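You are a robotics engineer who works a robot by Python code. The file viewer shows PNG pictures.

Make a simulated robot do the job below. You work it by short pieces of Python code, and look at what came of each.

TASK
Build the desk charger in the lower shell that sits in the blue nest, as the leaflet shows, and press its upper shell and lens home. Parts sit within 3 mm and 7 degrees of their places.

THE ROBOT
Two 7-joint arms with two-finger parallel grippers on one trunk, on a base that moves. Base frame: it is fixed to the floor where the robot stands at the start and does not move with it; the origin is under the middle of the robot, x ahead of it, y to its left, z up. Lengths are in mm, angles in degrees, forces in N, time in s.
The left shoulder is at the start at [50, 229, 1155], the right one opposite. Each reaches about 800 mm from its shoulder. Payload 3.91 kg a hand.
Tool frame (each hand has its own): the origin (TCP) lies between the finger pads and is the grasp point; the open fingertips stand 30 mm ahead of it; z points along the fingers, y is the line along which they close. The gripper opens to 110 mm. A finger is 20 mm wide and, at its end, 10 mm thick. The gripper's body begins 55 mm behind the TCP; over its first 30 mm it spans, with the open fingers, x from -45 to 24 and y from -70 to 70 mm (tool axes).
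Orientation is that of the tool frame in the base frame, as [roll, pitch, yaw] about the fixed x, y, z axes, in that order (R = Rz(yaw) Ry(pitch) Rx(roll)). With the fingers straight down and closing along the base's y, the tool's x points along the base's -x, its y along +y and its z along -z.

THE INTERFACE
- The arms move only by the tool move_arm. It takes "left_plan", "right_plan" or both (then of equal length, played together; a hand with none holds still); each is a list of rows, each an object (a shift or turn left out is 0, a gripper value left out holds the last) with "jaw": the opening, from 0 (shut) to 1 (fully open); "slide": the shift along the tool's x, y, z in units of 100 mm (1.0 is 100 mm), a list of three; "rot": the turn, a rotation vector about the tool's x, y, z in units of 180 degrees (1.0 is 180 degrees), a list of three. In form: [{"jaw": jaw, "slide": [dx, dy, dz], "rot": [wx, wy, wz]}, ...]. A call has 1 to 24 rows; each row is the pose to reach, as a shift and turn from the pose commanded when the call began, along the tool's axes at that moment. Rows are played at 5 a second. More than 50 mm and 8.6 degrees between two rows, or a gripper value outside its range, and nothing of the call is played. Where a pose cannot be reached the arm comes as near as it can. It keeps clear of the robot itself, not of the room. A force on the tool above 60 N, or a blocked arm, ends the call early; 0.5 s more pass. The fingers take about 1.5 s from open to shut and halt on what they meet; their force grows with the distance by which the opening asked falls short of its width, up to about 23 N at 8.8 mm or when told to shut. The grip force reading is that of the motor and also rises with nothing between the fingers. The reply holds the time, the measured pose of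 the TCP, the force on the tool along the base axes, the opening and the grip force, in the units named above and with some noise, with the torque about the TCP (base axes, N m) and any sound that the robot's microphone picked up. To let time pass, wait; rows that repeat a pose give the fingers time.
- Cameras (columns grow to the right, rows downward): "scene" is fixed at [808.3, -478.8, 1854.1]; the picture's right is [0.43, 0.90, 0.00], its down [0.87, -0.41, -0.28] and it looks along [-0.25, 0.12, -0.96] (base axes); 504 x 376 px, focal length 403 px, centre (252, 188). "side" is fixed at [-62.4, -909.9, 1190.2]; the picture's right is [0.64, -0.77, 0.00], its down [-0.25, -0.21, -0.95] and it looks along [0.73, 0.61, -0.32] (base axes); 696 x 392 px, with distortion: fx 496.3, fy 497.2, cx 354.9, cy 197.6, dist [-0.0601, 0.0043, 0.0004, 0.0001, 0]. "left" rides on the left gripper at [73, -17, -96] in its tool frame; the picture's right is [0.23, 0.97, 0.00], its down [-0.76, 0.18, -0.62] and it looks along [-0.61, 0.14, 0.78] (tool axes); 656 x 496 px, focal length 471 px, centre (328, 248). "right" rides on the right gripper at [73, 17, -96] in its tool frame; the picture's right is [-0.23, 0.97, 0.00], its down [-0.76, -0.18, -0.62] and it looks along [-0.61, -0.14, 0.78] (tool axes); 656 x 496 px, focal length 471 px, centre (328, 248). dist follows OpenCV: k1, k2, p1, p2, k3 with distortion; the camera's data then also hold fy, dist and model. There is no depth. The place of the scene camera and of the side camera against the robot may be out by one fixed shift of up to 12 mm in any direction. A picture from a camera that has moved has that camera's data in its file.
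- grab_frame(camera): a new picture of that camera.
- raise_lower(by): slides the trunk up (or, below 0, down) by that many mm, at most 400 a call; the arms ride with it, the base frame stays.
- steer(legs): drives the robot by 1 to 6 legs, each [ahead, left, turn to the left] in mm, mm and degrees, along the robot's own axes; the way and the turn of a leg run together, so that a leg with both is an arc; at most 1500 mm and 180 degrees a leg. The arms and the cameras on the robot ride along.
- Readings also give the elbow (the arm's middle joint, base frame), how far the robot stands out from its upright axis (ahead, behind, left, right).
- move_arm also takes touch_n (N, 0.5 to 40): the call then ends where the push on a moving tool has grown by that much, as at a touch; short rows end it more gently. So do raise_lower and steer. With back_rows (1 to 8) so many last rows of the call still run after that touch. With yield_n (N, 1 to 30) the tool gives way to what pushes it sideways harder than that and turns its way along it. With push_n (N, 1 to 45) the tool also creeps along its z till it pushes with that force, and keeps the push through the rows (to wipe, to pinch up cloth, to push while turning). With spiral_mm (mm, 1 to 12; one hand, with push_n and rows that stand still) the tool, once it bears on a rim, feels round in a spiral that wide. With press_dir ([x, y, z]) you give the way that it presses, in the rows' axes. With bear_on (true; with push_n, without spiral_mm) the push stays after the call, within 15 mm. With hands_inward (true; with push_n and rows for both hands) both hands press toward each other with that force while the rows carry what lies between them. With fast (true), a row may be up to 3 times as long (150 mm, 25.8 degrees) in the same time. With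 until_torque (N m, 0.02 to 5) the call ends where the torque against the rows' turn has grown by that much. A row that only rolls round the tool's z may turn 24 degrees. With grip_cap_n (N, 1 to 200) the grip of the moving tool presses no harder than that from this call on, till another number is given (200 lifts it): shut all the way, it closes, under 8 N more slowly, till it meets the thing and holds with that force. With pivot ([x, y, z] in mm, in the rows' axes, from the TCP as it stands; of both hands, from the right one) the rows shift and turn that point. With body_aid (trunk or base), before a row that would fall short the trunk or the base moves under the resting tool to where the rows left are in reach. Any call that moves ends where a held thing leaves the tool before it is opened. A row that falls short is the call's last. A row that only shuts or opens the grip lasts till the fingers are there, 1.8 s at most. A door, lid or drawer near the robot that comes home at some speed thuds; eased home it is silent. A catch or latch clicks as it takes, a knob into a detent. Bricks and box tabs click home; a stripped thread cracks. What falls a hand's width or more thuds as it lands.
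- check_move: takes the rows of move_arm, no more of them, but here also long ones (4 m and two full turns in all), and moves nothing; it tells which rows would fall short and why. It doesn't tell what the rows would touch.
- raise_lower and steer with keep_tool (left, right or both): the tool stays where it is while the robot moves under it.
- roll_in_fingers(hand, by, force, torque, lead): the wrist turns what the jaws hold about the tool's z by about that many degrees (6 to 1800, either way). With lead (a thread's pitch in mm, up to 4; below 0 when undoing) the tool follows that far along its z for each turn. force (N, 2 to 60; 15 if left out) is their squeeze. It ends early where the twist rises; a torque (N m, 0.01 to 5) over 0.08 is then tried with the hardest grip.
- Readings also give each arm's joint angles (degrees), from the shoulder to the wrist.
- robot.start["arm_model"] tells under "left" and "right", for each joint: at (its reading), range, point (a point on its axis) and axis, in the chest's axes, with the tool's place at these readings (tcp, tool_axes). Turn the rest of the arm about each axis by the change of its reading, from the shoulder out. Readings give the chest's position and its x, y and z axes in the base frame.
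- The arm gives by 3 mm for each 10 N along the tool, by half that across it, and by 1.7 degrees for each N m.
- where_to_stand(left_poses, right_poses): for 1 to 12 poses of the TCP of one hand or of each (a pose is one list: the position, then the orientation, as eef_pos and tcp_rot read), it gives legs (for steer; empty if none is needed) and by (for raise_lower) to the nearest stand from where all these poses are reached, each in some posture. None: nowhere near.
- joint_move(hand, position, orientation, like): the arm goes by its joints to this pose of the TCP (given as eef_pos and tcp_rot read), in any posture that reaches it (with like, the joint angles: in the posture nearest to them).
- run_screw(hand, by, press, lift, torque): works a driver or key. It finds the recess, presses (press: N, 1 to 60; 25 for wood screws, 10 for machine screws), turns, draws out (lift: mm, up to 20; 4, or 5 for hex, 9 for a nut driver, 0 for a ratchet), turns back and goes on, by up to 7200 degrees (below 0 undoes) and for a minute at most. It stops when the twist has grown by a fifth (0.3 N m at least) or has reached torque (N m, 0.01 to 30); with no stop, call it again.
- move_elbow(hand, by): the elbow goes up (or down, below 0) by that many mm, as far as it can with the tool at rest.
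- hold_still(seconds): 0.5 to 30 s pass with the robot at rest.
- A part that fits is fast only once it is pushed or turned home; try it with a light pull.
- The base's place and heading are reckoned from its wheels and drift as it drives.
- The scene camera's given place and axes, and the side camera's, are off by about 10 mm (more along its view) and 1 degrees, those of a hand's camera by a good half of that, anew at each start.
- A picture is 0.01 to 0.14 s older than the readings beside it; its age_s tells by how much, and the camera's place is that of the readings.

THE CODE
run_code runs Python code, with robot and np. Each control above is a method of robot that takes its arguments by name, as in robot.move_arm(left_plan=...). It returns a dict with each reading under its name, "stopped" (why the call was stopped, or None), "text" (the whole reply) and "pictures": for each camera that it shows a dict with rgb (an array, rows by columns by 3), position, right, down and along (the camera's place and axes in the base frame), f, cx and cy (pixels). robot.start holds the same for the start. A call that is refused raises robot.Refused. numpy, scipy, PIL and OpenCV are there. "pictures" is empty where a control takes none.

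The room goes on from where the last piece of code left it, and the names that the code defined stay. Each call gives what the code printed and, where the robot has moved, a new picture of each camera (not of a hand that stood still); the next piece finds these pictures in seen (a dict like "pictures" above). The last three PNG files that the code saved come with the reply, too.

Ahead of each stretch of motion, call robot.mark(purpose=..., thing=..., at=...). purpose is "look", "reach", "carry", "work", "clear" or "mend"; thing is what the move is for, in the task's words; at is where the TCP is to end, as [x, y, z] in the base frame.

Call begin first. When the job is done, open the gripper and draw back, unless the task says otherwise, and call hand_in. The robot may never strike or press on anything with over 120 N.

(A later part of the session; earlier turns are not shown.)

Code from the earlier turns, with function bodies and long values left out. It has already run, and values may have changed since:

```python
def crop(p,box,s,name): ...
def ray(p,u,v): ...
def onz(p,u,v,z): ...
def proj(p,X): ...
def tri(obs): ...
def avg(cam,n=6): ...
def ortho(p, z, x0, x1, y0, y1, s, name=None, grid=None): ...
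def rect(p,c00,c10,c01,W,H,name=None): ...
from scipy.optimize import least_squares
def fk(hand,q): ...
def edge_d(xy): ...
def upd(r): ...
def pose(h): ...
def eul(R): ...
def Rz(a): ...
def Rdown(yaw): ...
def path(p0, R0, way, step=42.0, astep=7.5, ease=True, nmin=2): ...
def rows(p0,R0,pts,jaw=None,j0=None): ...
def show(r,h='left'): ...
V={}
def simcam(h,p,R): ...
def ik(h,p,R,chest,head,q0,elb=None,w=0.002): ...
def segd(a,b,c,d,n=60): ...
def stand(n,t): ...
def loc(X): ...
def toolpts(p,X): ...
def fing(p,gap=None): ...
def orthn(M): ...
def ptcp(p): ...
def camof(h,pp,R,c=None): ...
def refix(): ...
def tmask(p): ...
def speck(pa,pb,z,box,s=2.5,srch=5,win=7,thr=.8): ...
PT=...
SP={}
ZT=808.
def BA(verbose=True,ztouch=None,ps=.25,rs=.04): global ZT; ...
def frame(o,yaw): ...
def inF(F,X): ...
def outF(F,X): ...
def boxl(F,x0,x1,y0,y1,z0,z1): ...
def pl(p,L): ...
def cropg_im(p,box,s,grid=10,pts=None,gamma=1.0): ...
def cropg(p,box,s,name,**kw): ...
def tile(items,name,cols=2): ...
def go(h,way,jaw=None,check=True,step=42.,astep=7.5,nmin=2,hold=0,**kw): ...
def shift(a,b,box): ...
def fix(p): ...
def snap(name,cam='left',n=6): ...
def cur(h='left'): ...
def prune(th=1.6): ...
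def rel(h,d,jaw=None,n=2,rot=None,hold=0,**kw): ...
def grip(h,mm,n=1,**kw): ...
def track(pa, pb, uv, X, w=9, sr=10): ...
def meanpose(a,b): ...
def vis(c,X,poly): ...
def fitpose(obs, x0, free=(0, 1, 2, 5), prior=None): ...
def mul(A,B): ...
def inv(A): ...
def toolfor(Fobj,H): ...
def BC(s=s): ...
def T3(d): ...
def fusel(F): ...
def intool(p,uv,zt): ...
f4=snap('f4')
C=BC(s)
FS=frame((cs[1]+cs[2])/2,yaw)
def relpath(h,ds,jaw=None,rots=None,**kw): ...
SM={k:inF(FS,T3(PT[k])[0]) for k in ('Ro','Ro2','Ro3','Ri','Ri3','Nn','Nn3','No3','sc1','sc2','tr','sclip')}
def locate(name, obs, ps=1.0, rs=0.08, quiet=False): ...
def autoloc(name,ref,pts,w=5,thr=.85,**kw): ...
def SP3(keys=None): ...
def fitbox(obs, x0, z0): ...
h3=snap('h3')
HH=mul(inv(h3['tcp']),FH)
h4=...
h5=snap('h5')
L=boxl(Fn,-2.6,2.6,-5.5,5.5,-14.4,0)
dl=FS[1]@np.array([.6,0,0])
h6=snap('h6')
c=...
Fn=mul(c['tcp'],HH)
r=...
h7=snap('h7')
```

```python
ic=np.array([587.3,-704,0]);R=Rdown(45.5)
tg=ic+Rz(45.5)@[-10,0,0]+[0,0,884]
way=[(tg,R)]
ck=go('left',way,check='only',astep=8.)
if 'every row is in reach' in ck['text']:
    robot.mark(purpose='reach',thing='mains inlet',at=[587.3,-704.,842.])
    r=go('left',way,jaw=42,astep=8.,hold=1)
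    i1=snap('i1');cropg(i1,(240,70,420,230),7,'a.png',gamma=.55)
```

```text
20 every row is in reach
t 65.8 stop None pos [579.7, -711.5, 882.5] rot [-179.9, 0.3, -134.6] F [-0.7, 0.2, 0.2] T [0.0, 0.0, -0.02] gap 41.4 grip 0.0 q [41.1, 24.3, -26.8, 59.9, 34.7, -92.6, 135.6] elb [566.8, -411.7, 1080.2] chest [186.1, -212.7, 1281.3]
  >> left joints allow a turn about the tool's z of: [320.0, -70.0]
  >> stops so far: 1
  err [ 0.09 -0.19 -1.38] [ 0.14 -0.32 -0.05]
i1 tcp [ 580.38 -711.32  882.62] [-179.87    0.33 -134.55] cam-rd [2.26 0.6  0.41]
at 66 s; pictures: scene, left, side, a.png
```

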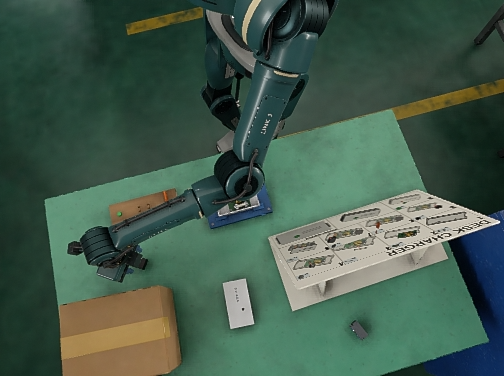

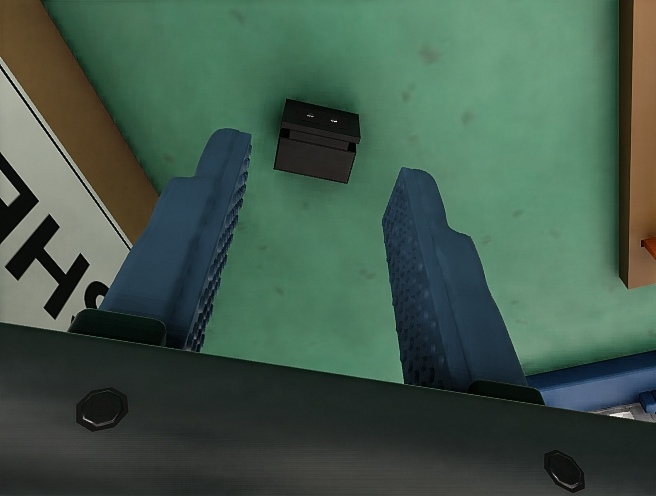

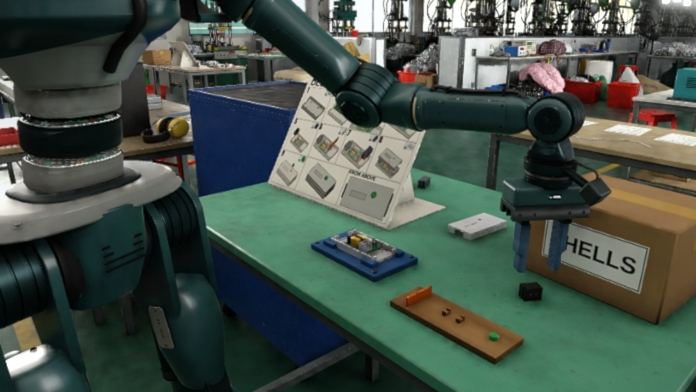

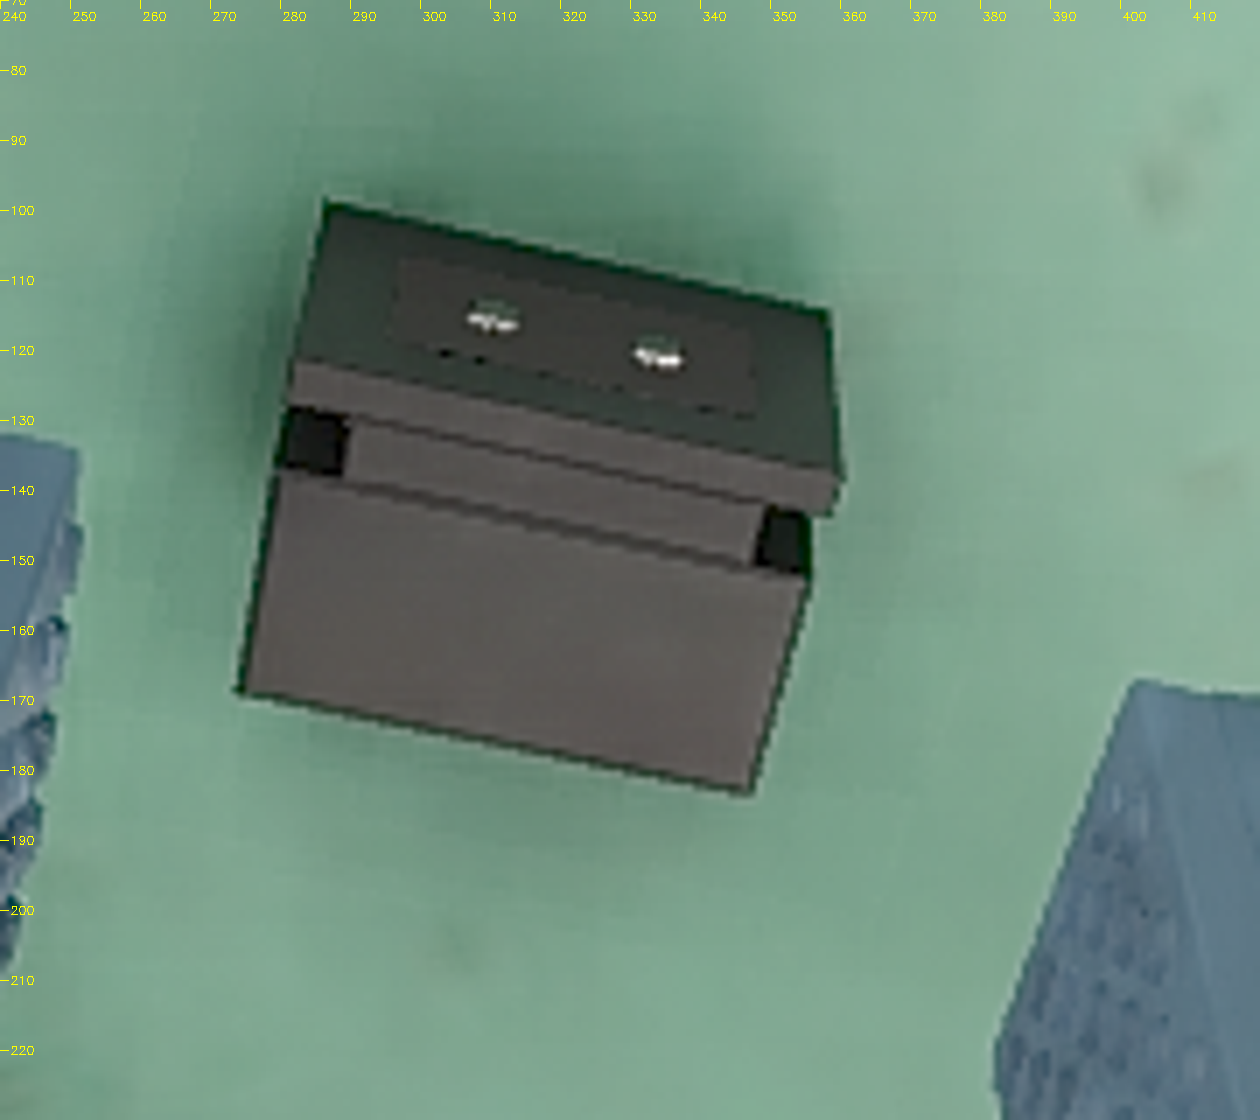

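```python
for k in (('i1','w1'),('i1','w2'),('i1','w3')):
    SP[k]=speck(V[k[0]],V[k[1]],ZT,(480,760,-800,-500),srch=4);print(k,len(SP[k]))
PT['i_ftn']['i1']=(360.7,137.9);PT['i_ftf']['i1']=(281.9,121.1);PT['i_btn']['i1']=(347.9,183.9);PT['i_btf']['i1']=(273.4,169);PT['i_gtf']['i1']=(279.3,137.1);PT['i_fbn']['i1']=(358.9,114.4)
prune(6);s=BA(ps=.7,rs=.06);C.update(BC(s))
def blockpts(d):
    xa,g,xb,w,wn,h=d;M={}
    for sy,t in ((1,'+'),(-1,'-')):
        for z,q in ((0,'b'),(h,'t')):
            M['fo'+q+t]=[-xa,sy*w,z];M['fi'+q+t]=[-g,sy*w,z];M['bf'+q+t]=[g,sy*w,z];M['bb'+q+t]=[xb,sy*w,z];M['nf'+q+t]=[-g,sy*wn,z];M['nb'+q+t]=[g,sy*wn,z]
    return M
def fitblock(obs,x0,z0):
    def f(x):
        F=frame([x[0],x[1],z0],x[2]);M=blockpts(x[3:]);return np.concatenate([proj(p,outF(F,M[k]))[0]-uv for p,k,uv in obs])
    s=least_squares(f,x0,loss='soft_l1');print('block',s.x,'rms',round(float(np.sqrt(np.mean(s.fun**2))),2));return frame([s.x[0],s.x[1],z0],s.x[2]),s.x[3:]
oi1={'fob-':(286.1,98.1),'fob+':(358.9,114.4),'fot-':(281.9,121.1),'fot+':(360.7,137.9),'fit-':(281.1,127.6),'fit+':(359,143.9),'bft-':(279.3,137.1),'bft+':(356,152.9),'bbt-':(273.4,169),'bbt+':(347.9,183.9),'nft-':(290.1,129.3),'nbt-':(289,138.3),'nft+':(349.1,141.9),'nbt+':(347.7,150.7)}
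ow3={'fot+':(94,135.6),'fot-':(47,192.6),'bbt+':(151.7,177.9),'bbt-':(102.4,229.3),'bft-':(65.3,204.3),'bbb+':(169.3,147.9),'bfb+':(135.3,120.7),'fob+':(119.3,107.7),'nft+':(95.7,148.1),'nbt+':(106,156.4),'nft-':(60.1,190.7),'nbt-':(70.1,197.9),'bft+':(113,149),'fit+':(101.1,140.4),'fit-':(54.3,197.4),'fib+':(125.9,112.9)}
FI,di=fitblock([(C['i1'],k,uv) for k,uv in oi1.items()]+[(C['w3'],k,uv) for k,uv in ow3.items()],[583,-709,45.5,4,1.8,15,13.5,10.5,22],ZT)
FI1,_=fitblock([(C['i1'],k,uv) for k,uv in oi1.items()],[583,-709,45.5,4,1.8,15,13.5,10.5,22],ZT)
print('notch floor',[inF(FS,T3(d)[0]) for d in ({'f4':(478,99.5),'n1':(125,33.8)},)])
```

```text
('i1', 'w1') 19
('i1', 'w2') 7
('i1', 'w3') 3
cal [ -4.46   4.42   4.75   0.34  -0.44  -0.48   0.12 799.51   9.62   0.75  29.96]
sd  [0.31 0.18 0.68 0.05 0.06 0.06 0.74 0.68 0.09 0.15 0.5 ]
{'fing': 0.87, 'speck': 0.97, 'pts': 0.5, 'prior': 0.61}
f1 [ 0.15 -0.16  0.21 -0.02  0.    0.02]
f4 [-0.01 -0.49 -0.18 -0.   -0.01 -0.  ]
g1 [ 0.81  0.32 -0.5  -0.01 -0.01  0.02]
i1 [ 0.13  0.47  0.74  0.   -0.01  0.02]
n1 [ 0.1   0.07  0.83  0.01  0.   -0.03]
n2 [-0.07  0.7  -0.79  0.04  0.02 -0.02]
n4 [-0.15  0.08  0.03 -0.02  0.04  0.01]
n5 [-0.44 -0.62 -0.85  0.01 -0.02  0.02]
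w1 [-0.35  0.08  0.64  0.03 -0.06 -0.05]
w2 [-0.04 -0.06  0.22  0.04 -0.   -0.04]
w3 [-0.05 -0.38 -0.35 -0.    0.    0.02]
block [ 583.68 -708.93   46.22    4.08    1.77   14.9    13.87   10.53   21.25] rms 0.55
block [ 583.74 -708.64   46.24    4.15    1.76   14.91   14.01   10.6    20.7 ] rms 0.29
notch floor [array([-52.88, -10.78,  -9.48])]
at 66 s; pictures: none, as the robot has not moved
```

```python
R=Rdown(46.2);tg=outF(FI,[5.2,0,21-9.3+30])-(C['i1']['tcp'][0]-i1['tcp'][0])*.5
r=go('left',[(tg+[0,0,18],R),(tg,R)],jaw=37,step=14,hold=1)
i2=snap('i2')
M=blockpts(di)
def blockl(F,d):
    M=blockpts(d);L=[]
    for q in 'tb': L.append(outF(F,[M[k[:2]+q+k[2]] for k in ('fo-','fo+','fi+','nf+','nb+','bf+','bb+','bb-','bf-','nb-','nf-','fi-','fo-')]))
    return L
cropg(i2,(230,80,420,240),6,'a.png',gamma=.55,pts=pl(i2,blockl(FI,di)))
```

```text
t 67.1 stop None pos [587.8, -705.6, 841.2] rot [179.9, -0.4, -134.1] F [0.0, -0.6, 1.4] T [0.01, 0.0, 0.02] gap 36.7 grip 0.0 q [39.6, 23.0, -26.5, 53.3, 34.1, -85.7, 132.9] elb [561.7, -410.9, 1070.8] chest [186.1, -212.7, 1281.3]
  >> left joints allow a turn about the tool's z of: [310.0, -70.0]
  >> stops so far: 1
  err [ 0.46 -0.03  0.62] [-0.08  0.34 -0.26]
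i2 tcp [ 587.67 -705.44  841.46] [ 179.81   -0.29 -134.06] cam-rd [-0.44  0.52  0.86]
at 67 s; pictures: scene, left, side, a.png
```

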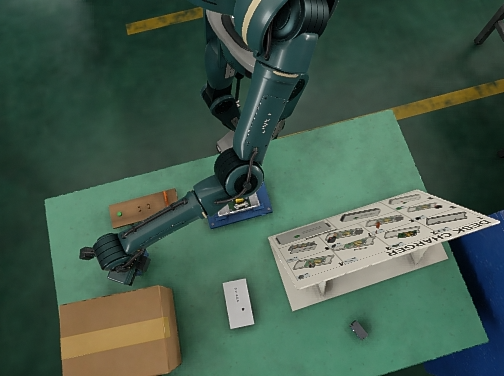

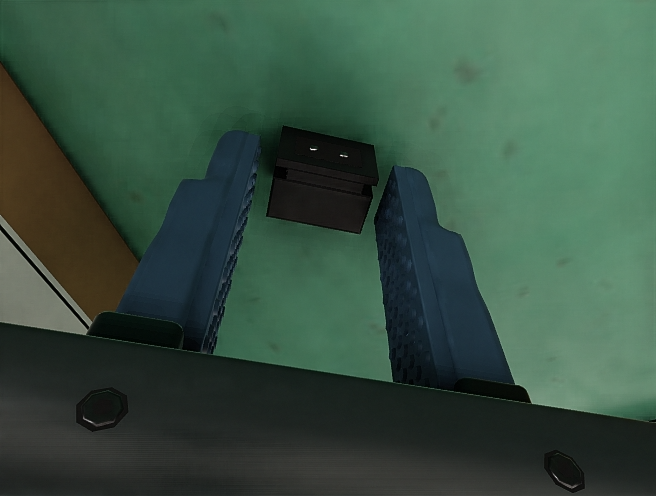

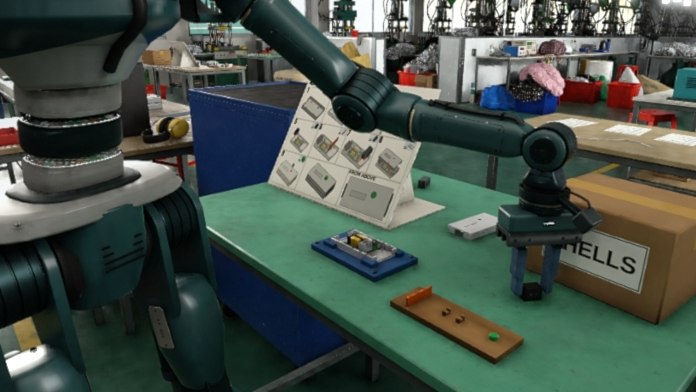

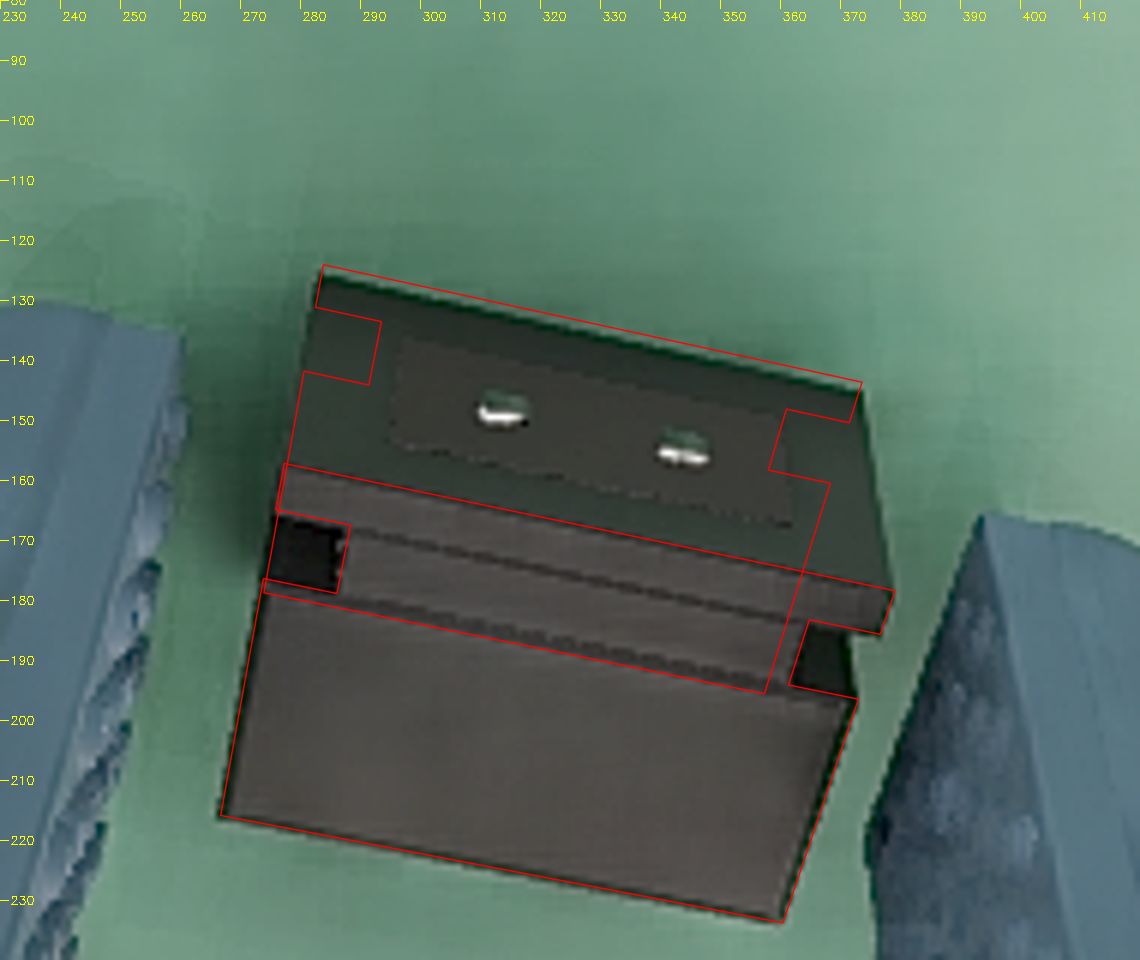

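```python
r=grip('left',0,grip_cap_n=22)
i3=snap('i3')
cropg(i3,(250,110,400,245),8,'a.png',gamma=.5)
```

```text
t 67.9 stop None pos [587.7, -703.8, 842.2] rot [179.7, -0.2, -133.7] F [0.8, 0.4, -0.4] T [0.0, -0.01, 0.02] gap 27.2 grip 23.1 q [39.4, 23.1, -26.3, 53.7, 34.0, -85.8, 133.4] elb [560.9, -408.1, 1069.3] chest [186.1, -212.7, 1281.3]
  >> left joints allow a turn about the tool's z of: [310.0, -70.0]
  >> stops so far: 1
i3 tcp [ 587.99 -704.22  842.35] [ 179.74   -0.21 -133.63] cam-rd [ 0.96 -1.39  0.49]
at 68 s; pictures: scene, left, side, a.png
```

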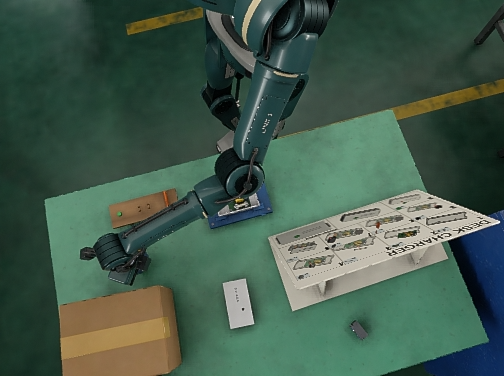

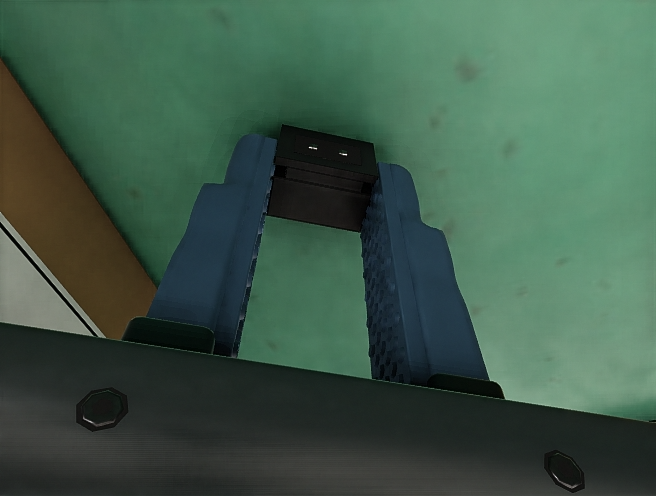

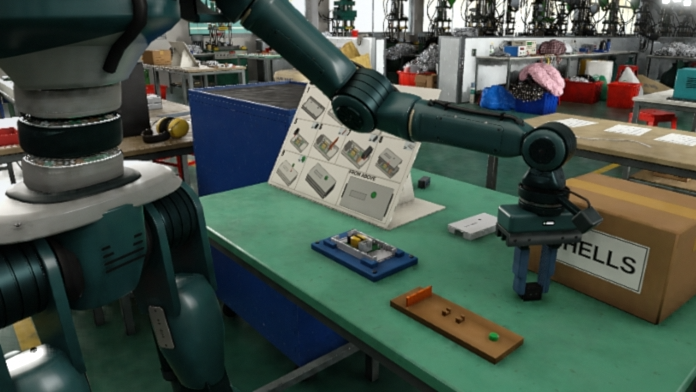

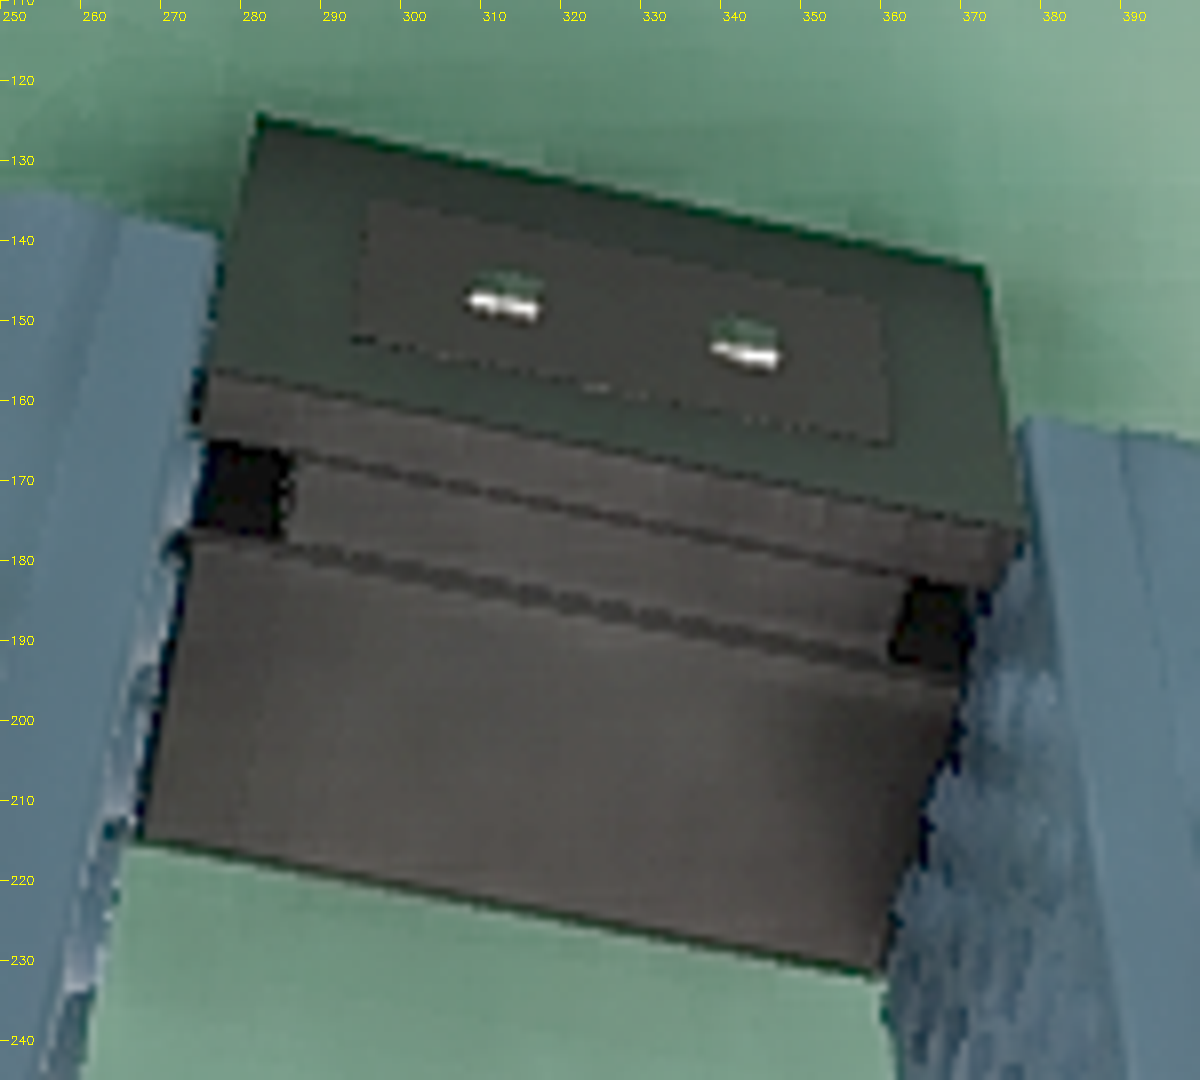

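```python
oi3={'fob-':(282.1,124),'fob+':(373.4,143.3),'fot-':(276.2,155.9),'fot+':(378.1,176.3),'nft-':(286.5,166.3),'nbt-':(285.3,177.5),'nft+':(363.1,182.3),'nbt+':(361,193.1),'bbt+':(360.6,233),'bbt-':(266,215.3)}
for hh in (20.5,21):
    di=np.array([4.13,1.77,14.92,14.0,10.58,hh]);M=blockpts(di)
    Fi=fitpose([(i3,M[k],uv) for k,uv in oi3.items()],[*FI[0],0,0,46.2])
    HI=mul(inv(i3['tcp']),Fi);print(HI[0],eul(HI[1]))
Tg=toolfor((outF(FS,[-53.72,0,7]),FS[1]),HI);print(Tg[0],eul(Tg[1]))
p0,R0=cur()
way=[(p0+[-4,6,42],Rz(-6)@R0),(Tg[0]+[0,-22,14],Rz(12)@Tg[1]),Tg]
ck=go('left',way,check='only',astep=8.2,step=36)
```

```text
fit [ 584.21 -707.96  800.74    0.      0.     47.03] rms px 0.41
[ 5.17 -0.04 41.62] [179.73   0.21 179.34]
fit [ 584.28 -707.85  800.08    0.      0.     47.03] rms px 0.45
[ 5.03 -0.01 42.29] [179.73   0.21 179.34]
[ 555.17 -372.14  874.6 ] [179.74  -0.21  78.91]
20 every row is in reach
at 68 s; pictures: scene, side
```

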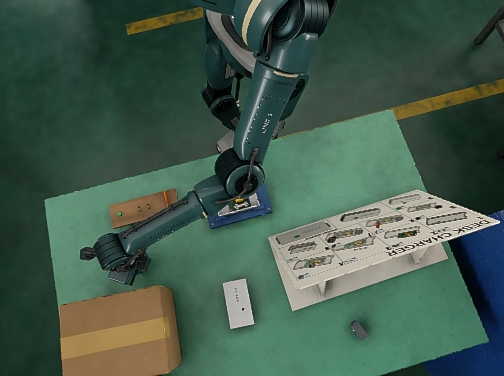

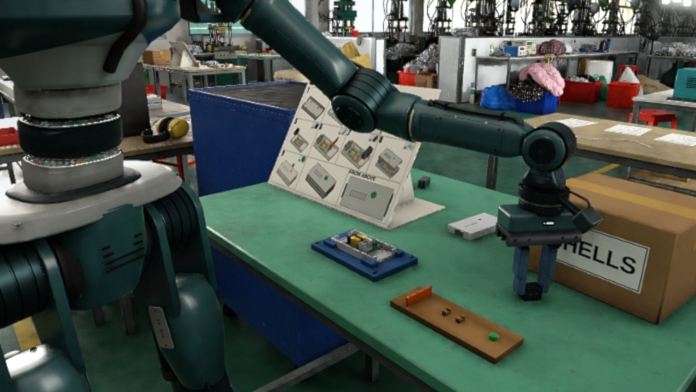

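```python
robot.mark(purpose='carry',thing='mains inlet',at=[555.2,-372.1,858.1])
r=go('left',way,astep=8.2,step=36,hold=1)
i4=snap('i4');cropg(i4,(200,40,480,300),4.6,'a.png',gamma=.8)
print(shift(i3,i4,(290,140,360,200)))
```

```text
t 72.3 stop None pos [555.9, -373.2, 873.6] rot [179.7, -0.2, 78.8] F [-0.7, 0.7, -0.1] T [0.0, 0.02, 0.02] gap 27.2 grip 22.6 q [-11.2, 83.1, -39.7, 130.2, 46.6, -59.5, 34.9] elb [723.2, -190.2, 1229.8] chest [186.1, -212.7, 1281.4]
  >> left joints allow a turn about the tool's z of: [210.0, -210.0]
  >> stops so far: 1
  err [ 0.82 -1.35 -1.07] [ 0.02 -0.1  -0.14]
i4 tcp [ 555.99 -373.49  873.52] [179.65  -0.25  78.77] cam-rd [ 0.29 -0.96 -0.25]
[-0.34 -0.1 ]
at 72 s; pictures: scene, left, side, a.png
```

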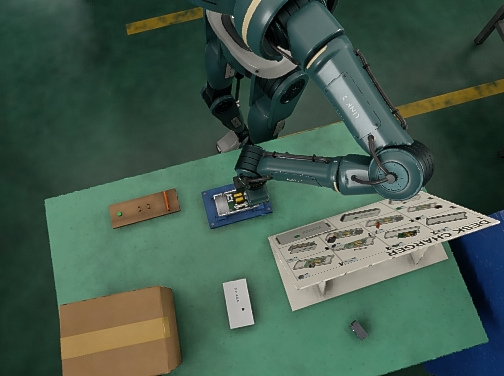

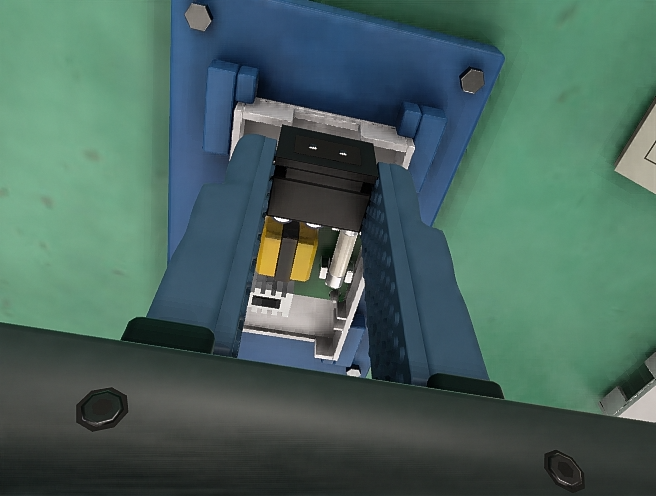

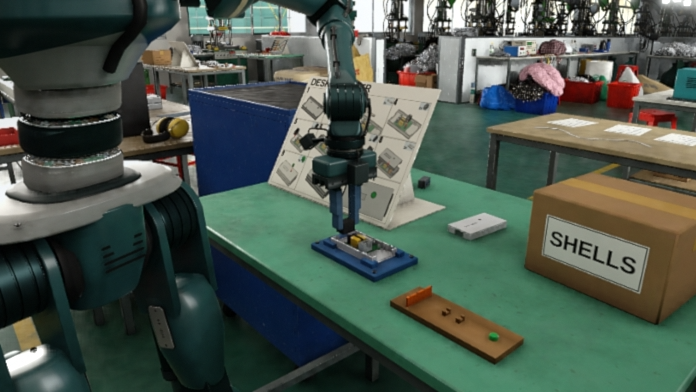

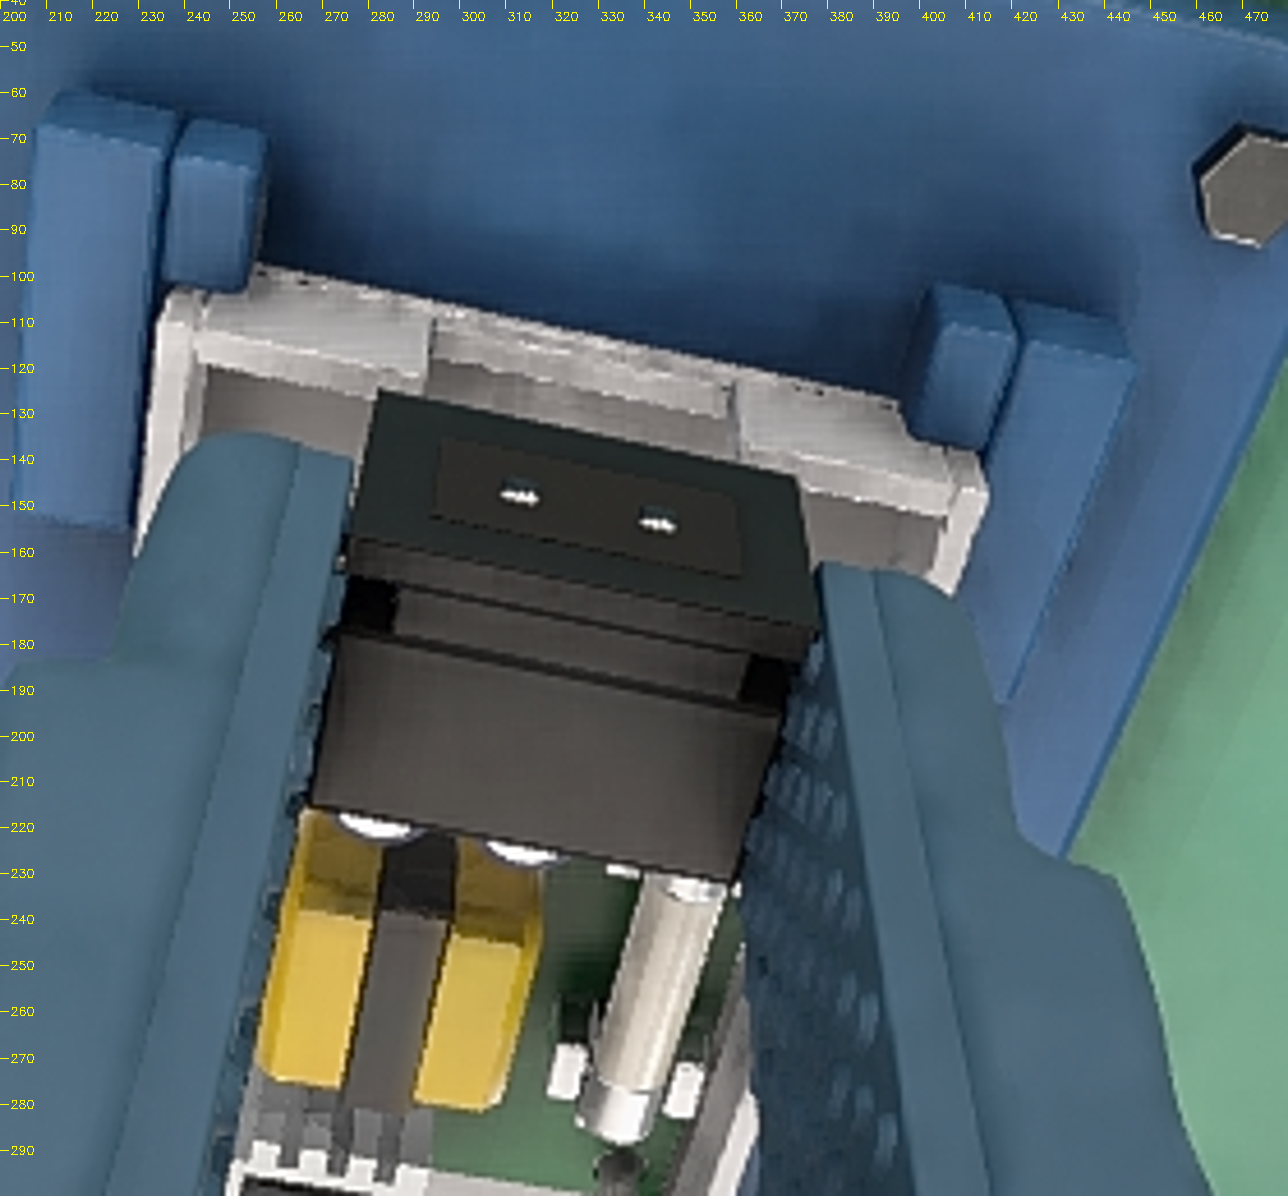

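```python
tile([(i4,(225,95,305,140),8,dict(gamma=1.8)),(i4,(345,118,425,163),8,dict(gamma=1.8)),(i4,(175,0,225,35),10),(i4,(450,60,500,100),9),(f4,(450,222,500,260),9),(f4,(578,0,628,30),10)],'a.png')
```

```text
at 72 s; pictures: a.png
```

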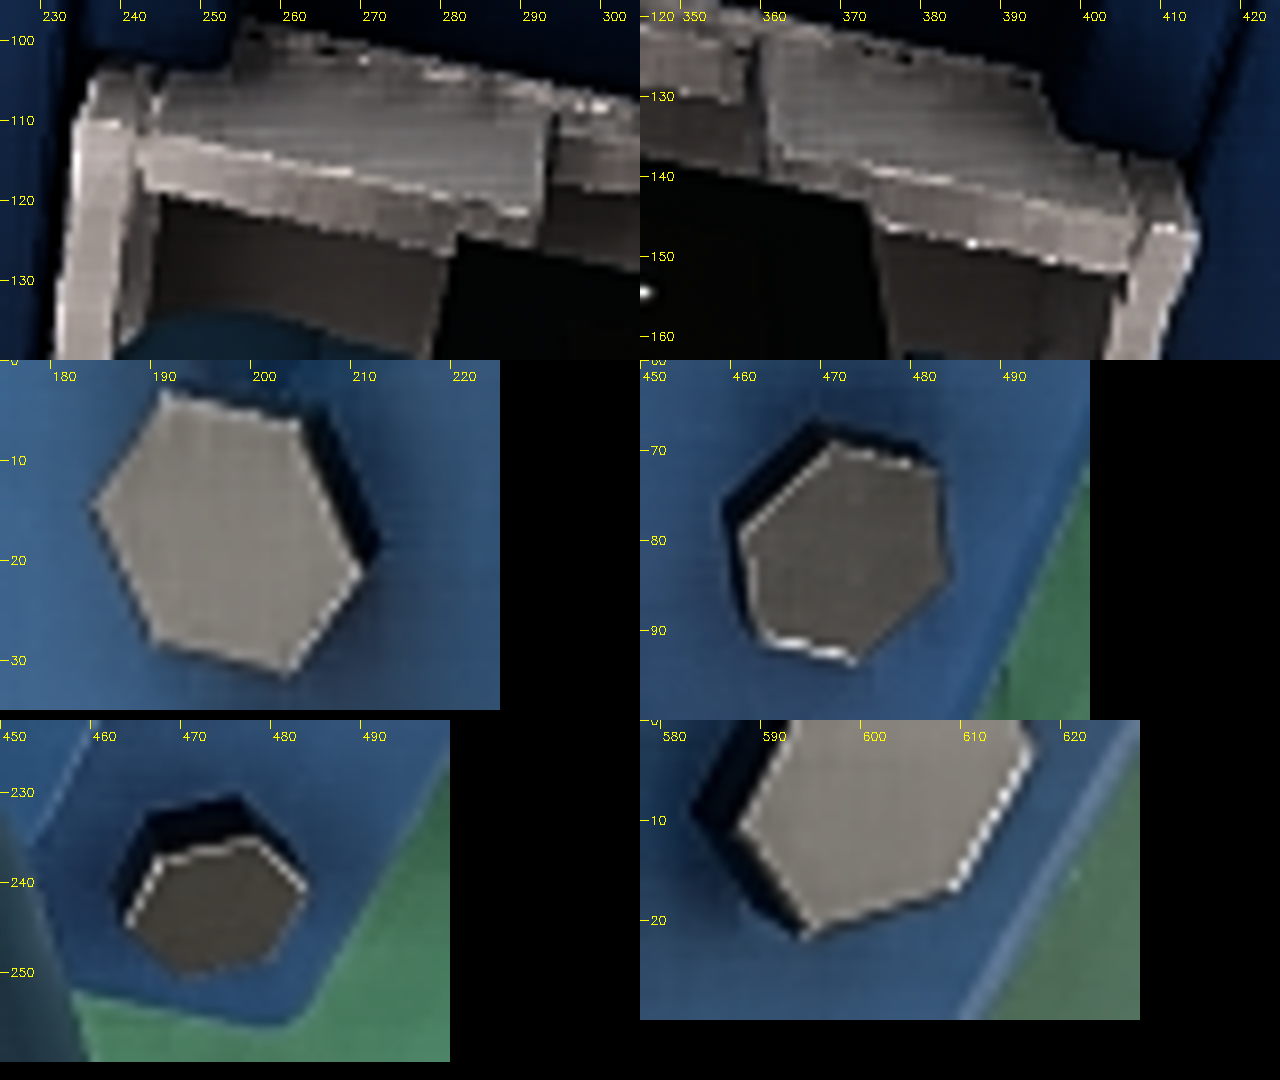

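```python
zbolt=T3(PT['bolt'])[0][2]
FS0=(FS[0].copy(),FS[1].copy())
print('frame check',[inF(FS,T3(PT[k])[0]) for k in ('Ro','Ro2','Ro3')])
SM['b1']=inF(FS,T3(PT['bolt'])[0]);SM['b2']=inF(FS,onz(C['f4'],474,242.9,zbolt));SM['b3']=inF(FS,onz(C['f4'],602.6,6.75,zbolt));print(SM['b1'],SM['b2'],SM['b3'])
SM.update(Ro=np.array([-54.9,28.8,0]),Ro3=np.array([-54.9,-28.8,0]),Ro2=np.array([54.9,28.8,0]),Ro4=np.array([54.9,-28.8,0]),Ri=np.array([-52.5,26.4,0]),Ri3=np.array([-52.5,-26.4,0]),No=np.array([-54.9,11.1,0]),No3=np.array([-54.9,-11.1,0]))
def lobs(d): return [(outF(FS,SM[k]),q) for k,q in d.items()]
c=locate('i4',lobs({'b3':(197.7,17.5),'b2':(472.8,81.3),'Ro3':(234.4,109.6),'Ri3':(241.9,118.8),'Ro':(414.8,147.1),'Ri':(406,152),'No3':(292.3,121.4),'No':(361.5,137.1)}))
print(inF(FS,[onz(c,*q,FS[0][2]) for q in ((234.4,109.6),(241.9,118.8),(414.8,147.1),(406,152),(292.3,121.4),(361.5,137.1))]))
Fn=mul(c['tcp'],HI);print('inlet',inF(FS,Fn[0]),eul(FS[1].T@Fn[1]))
```

```text
frame check [array([-55.01,  28.83,  -0.08]), array([54.89, 28.83,  0.1 ]), array([-54.85, -28.88,  -0.41])]
[ 75.92  43.02 -10.81] [-75.92  42.94 -10.81] [-75.9  -43.02 -10.81]
locate i4 8 corr [-1.07 -0.32 -0.07 -0.   -0.03 -0.04] rms px 0.55
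[[-54.94 -28.86   0.  ]
 [-52.5  -26.32   0.  ]
 [-54.97  28.84   0.  ]
 [-52.72  26.62   0.  ]
 [-55.03 -10.99   0.  ]
 [-54.61  11.27   0.  ]]
inlet [-52.06   0.17   5.86] [ 0.12  0.04 -0.18]
at 72 s; pictures: none, as the robot has not moved
```

```python
def seed(name,ref):
    p=V[name];p['tcp']=(p['tcp'][0]+.6*(C[ref]['tcp'][0]-V[ref]['tcp0'][0] if 'tcp0' in V[ref] else C[ref]['tcp'][0]-V[ref]['tcp'][0]),p['tcp'][1]);p.update(camof('left',*p['tcp']))
dl=FS[1]@np.array([-1.66,-.1,0])
r=relpath('left',[dl*.7+[0,0,-2],dl+[0,0,-4.3],dl+[0,0,-4.3]])
i5=snap('i5');seed('i5','i4')
nestpts=[outF(FS,x) for x in ([-64,-36,-6],[-64,36,-6],[-64,-23,-6],[-64,23,-6],[-36,-36,-6],[-54.9,-11.1,-9.5],[-54.9,11.1,-9.5])]
c=autoloc('i5','i4',SP3(['b2','b3','Ro','Ro3','Ri','Ri3'])+nestpts[:5],w=5,thr=.85)
Fn=mul(c['tcp'],HI);print('inlet',inF(FS,Fn[0]),eul(FS[1].T@Fn[1]))
Lw=[outF(FS,[[-54.9,s*28.8,0],[-54.9,s*11.1,0],[-52.5,s*11.1,0],[-52.5,s*26.4,0]]) for s in(-1,1)]
cropg(i5,(220,90,430,220),6,'a.png',gamma=.8,pts=pl(c,Lw+blockl(Fn,di)[1:]))
```

```text
t 73.0 stop None pos [555.8, -370.4, 868.6] rot [179.7, -0.2, 78.8] F [0.6, 0.0, -0.5] T [0.0, -0.02, 0.03] gap 27.2 grip 23.6 q [-11.6, 82.6, -40.1, 129.6, 45.6, -59.1, 35.0] elb [723.8, -187.5, 1225.9] chest [186.2, -212.7, 1281.4]
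  >> left joints allow a turn about the tool's z of: [210.0, -210.0]
  >> stops so far: 1
  moved [-0.18  2.87 -5.14] [-0.05  0.04  0.09]
i5 tcp [ 555.8  -370.62  868.38] [179.67  -0.19  78.87] cam-rd [ 0.01 -0.72 -0.72]
locate i5 10 corr [-0.48 -0.93  0.2  -0.01 -0.01 -0.05] rms px 0.25
inlet [-54.    -0.48   0.94] [ 0.08 -0.03 -0.1 ]
at 73 s; pictures: scene, left, side, a.png
```

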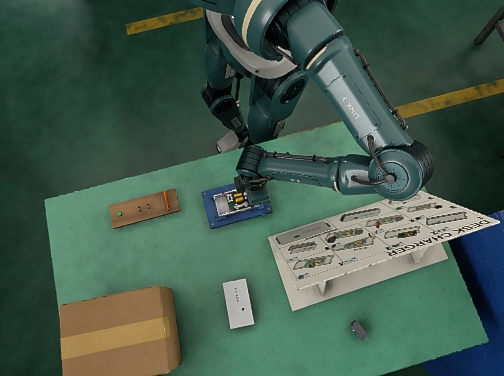

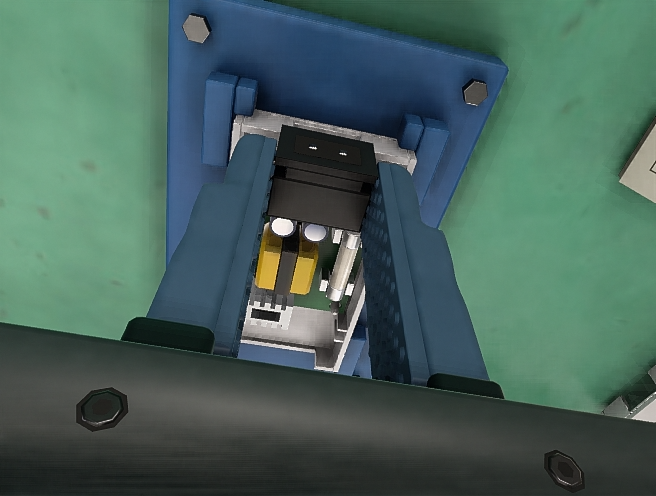

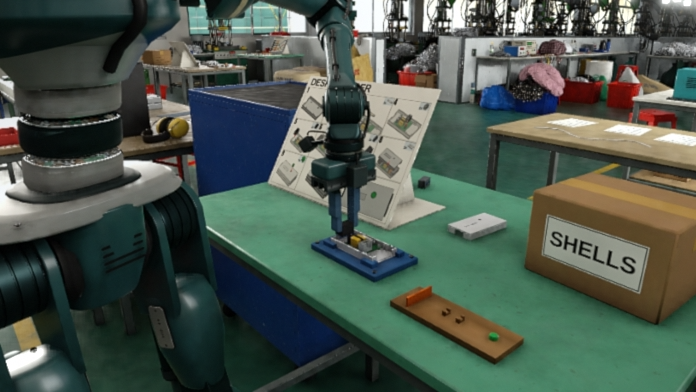

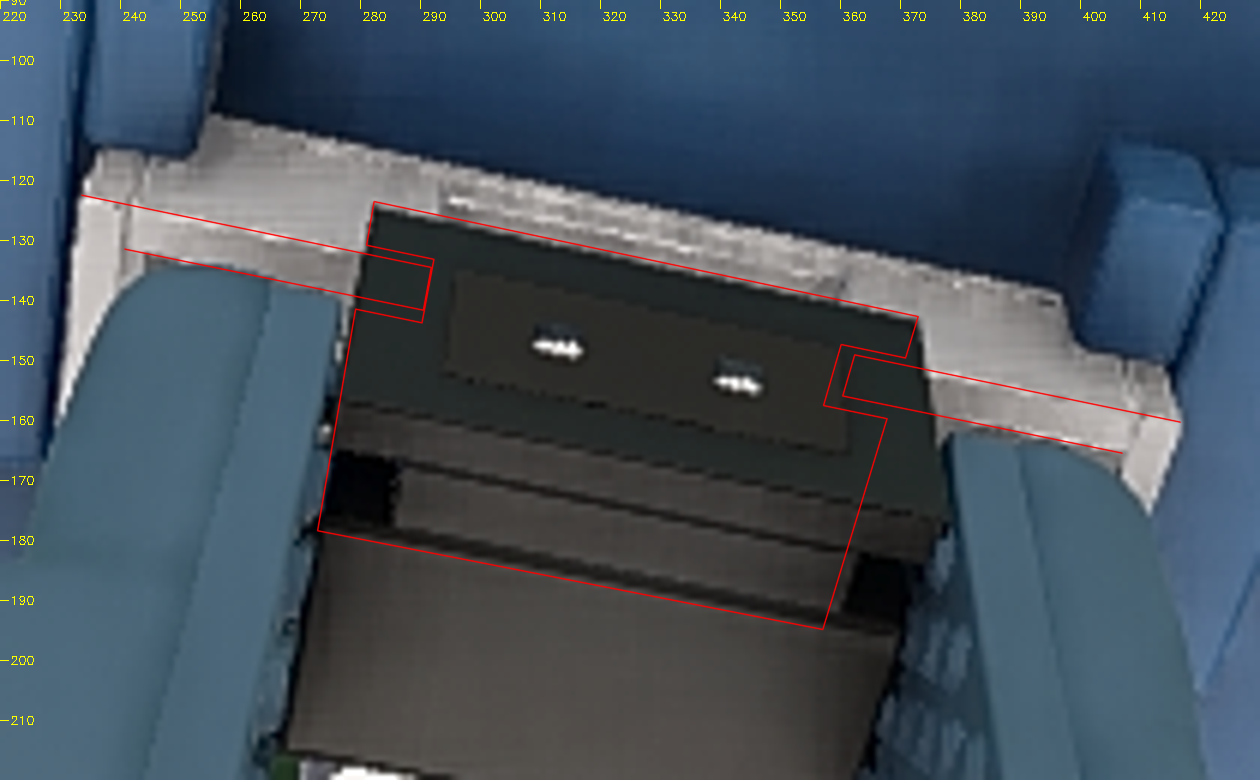

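```python
dl=FS[1]@np.array([.18,.45,0])
r=relpath('left',[dl+[0,0,-z] for z in (0.1,1.2,2.6,5,7.5,9.5,11,12.5)],touch_n=5)
i6=snap('i6');seed('i6','i4')
c=autoloc('i6','i5',SP3(['b2','b3'])+nestpts[:5],w=5,thr=.85)
Fn=mul(c['tcp'],HI);print('inlet',inF(FS,Fn[0]),eul(FS[1].T@Fn[1]),shift(i3,i6,(290,140,360,200)))
cropg(i6,(220,90,430,240),6,'a.png',gamma=.8)
```

```text
t 75.1 stop None pos [556.2, -372.4, 855.7] rot [179.7, -0.2, 78.8] F [0.0, 0.8, 0.7] T [0.01, 0.02, -0.01] gap 27.2 grip 22.9 q [-11.6, 80.3, -40.7, 127.5, 44.5, -59.0, 34.0] elb [721.1, -185.7, 1214.4] chest [186.1, -212.7, 1281.4]
  >> left joints allow a turn about the tool's z of: [210.0, -210.0]
  >> stops so far: 1
  moved [  0.87  -1.86 -12.61] [ 0.02 -0.04 -0.07]
i6 tcp [ 556.67 -372.48  855.77] [179.63  -0.22  78.8 ] cam-rd [ 1.57 -0.27  0.23]
locate i6 6 corr [-0.58  0.45  0.49  0.01  0.    0.01] rms px 0.21
inlet [-53.7    0.37 -11.37] [ 0.1   0.02 -0.11] [-0.32 -0.07]
at 75 s; pictures: scene, left, side, a.png
```

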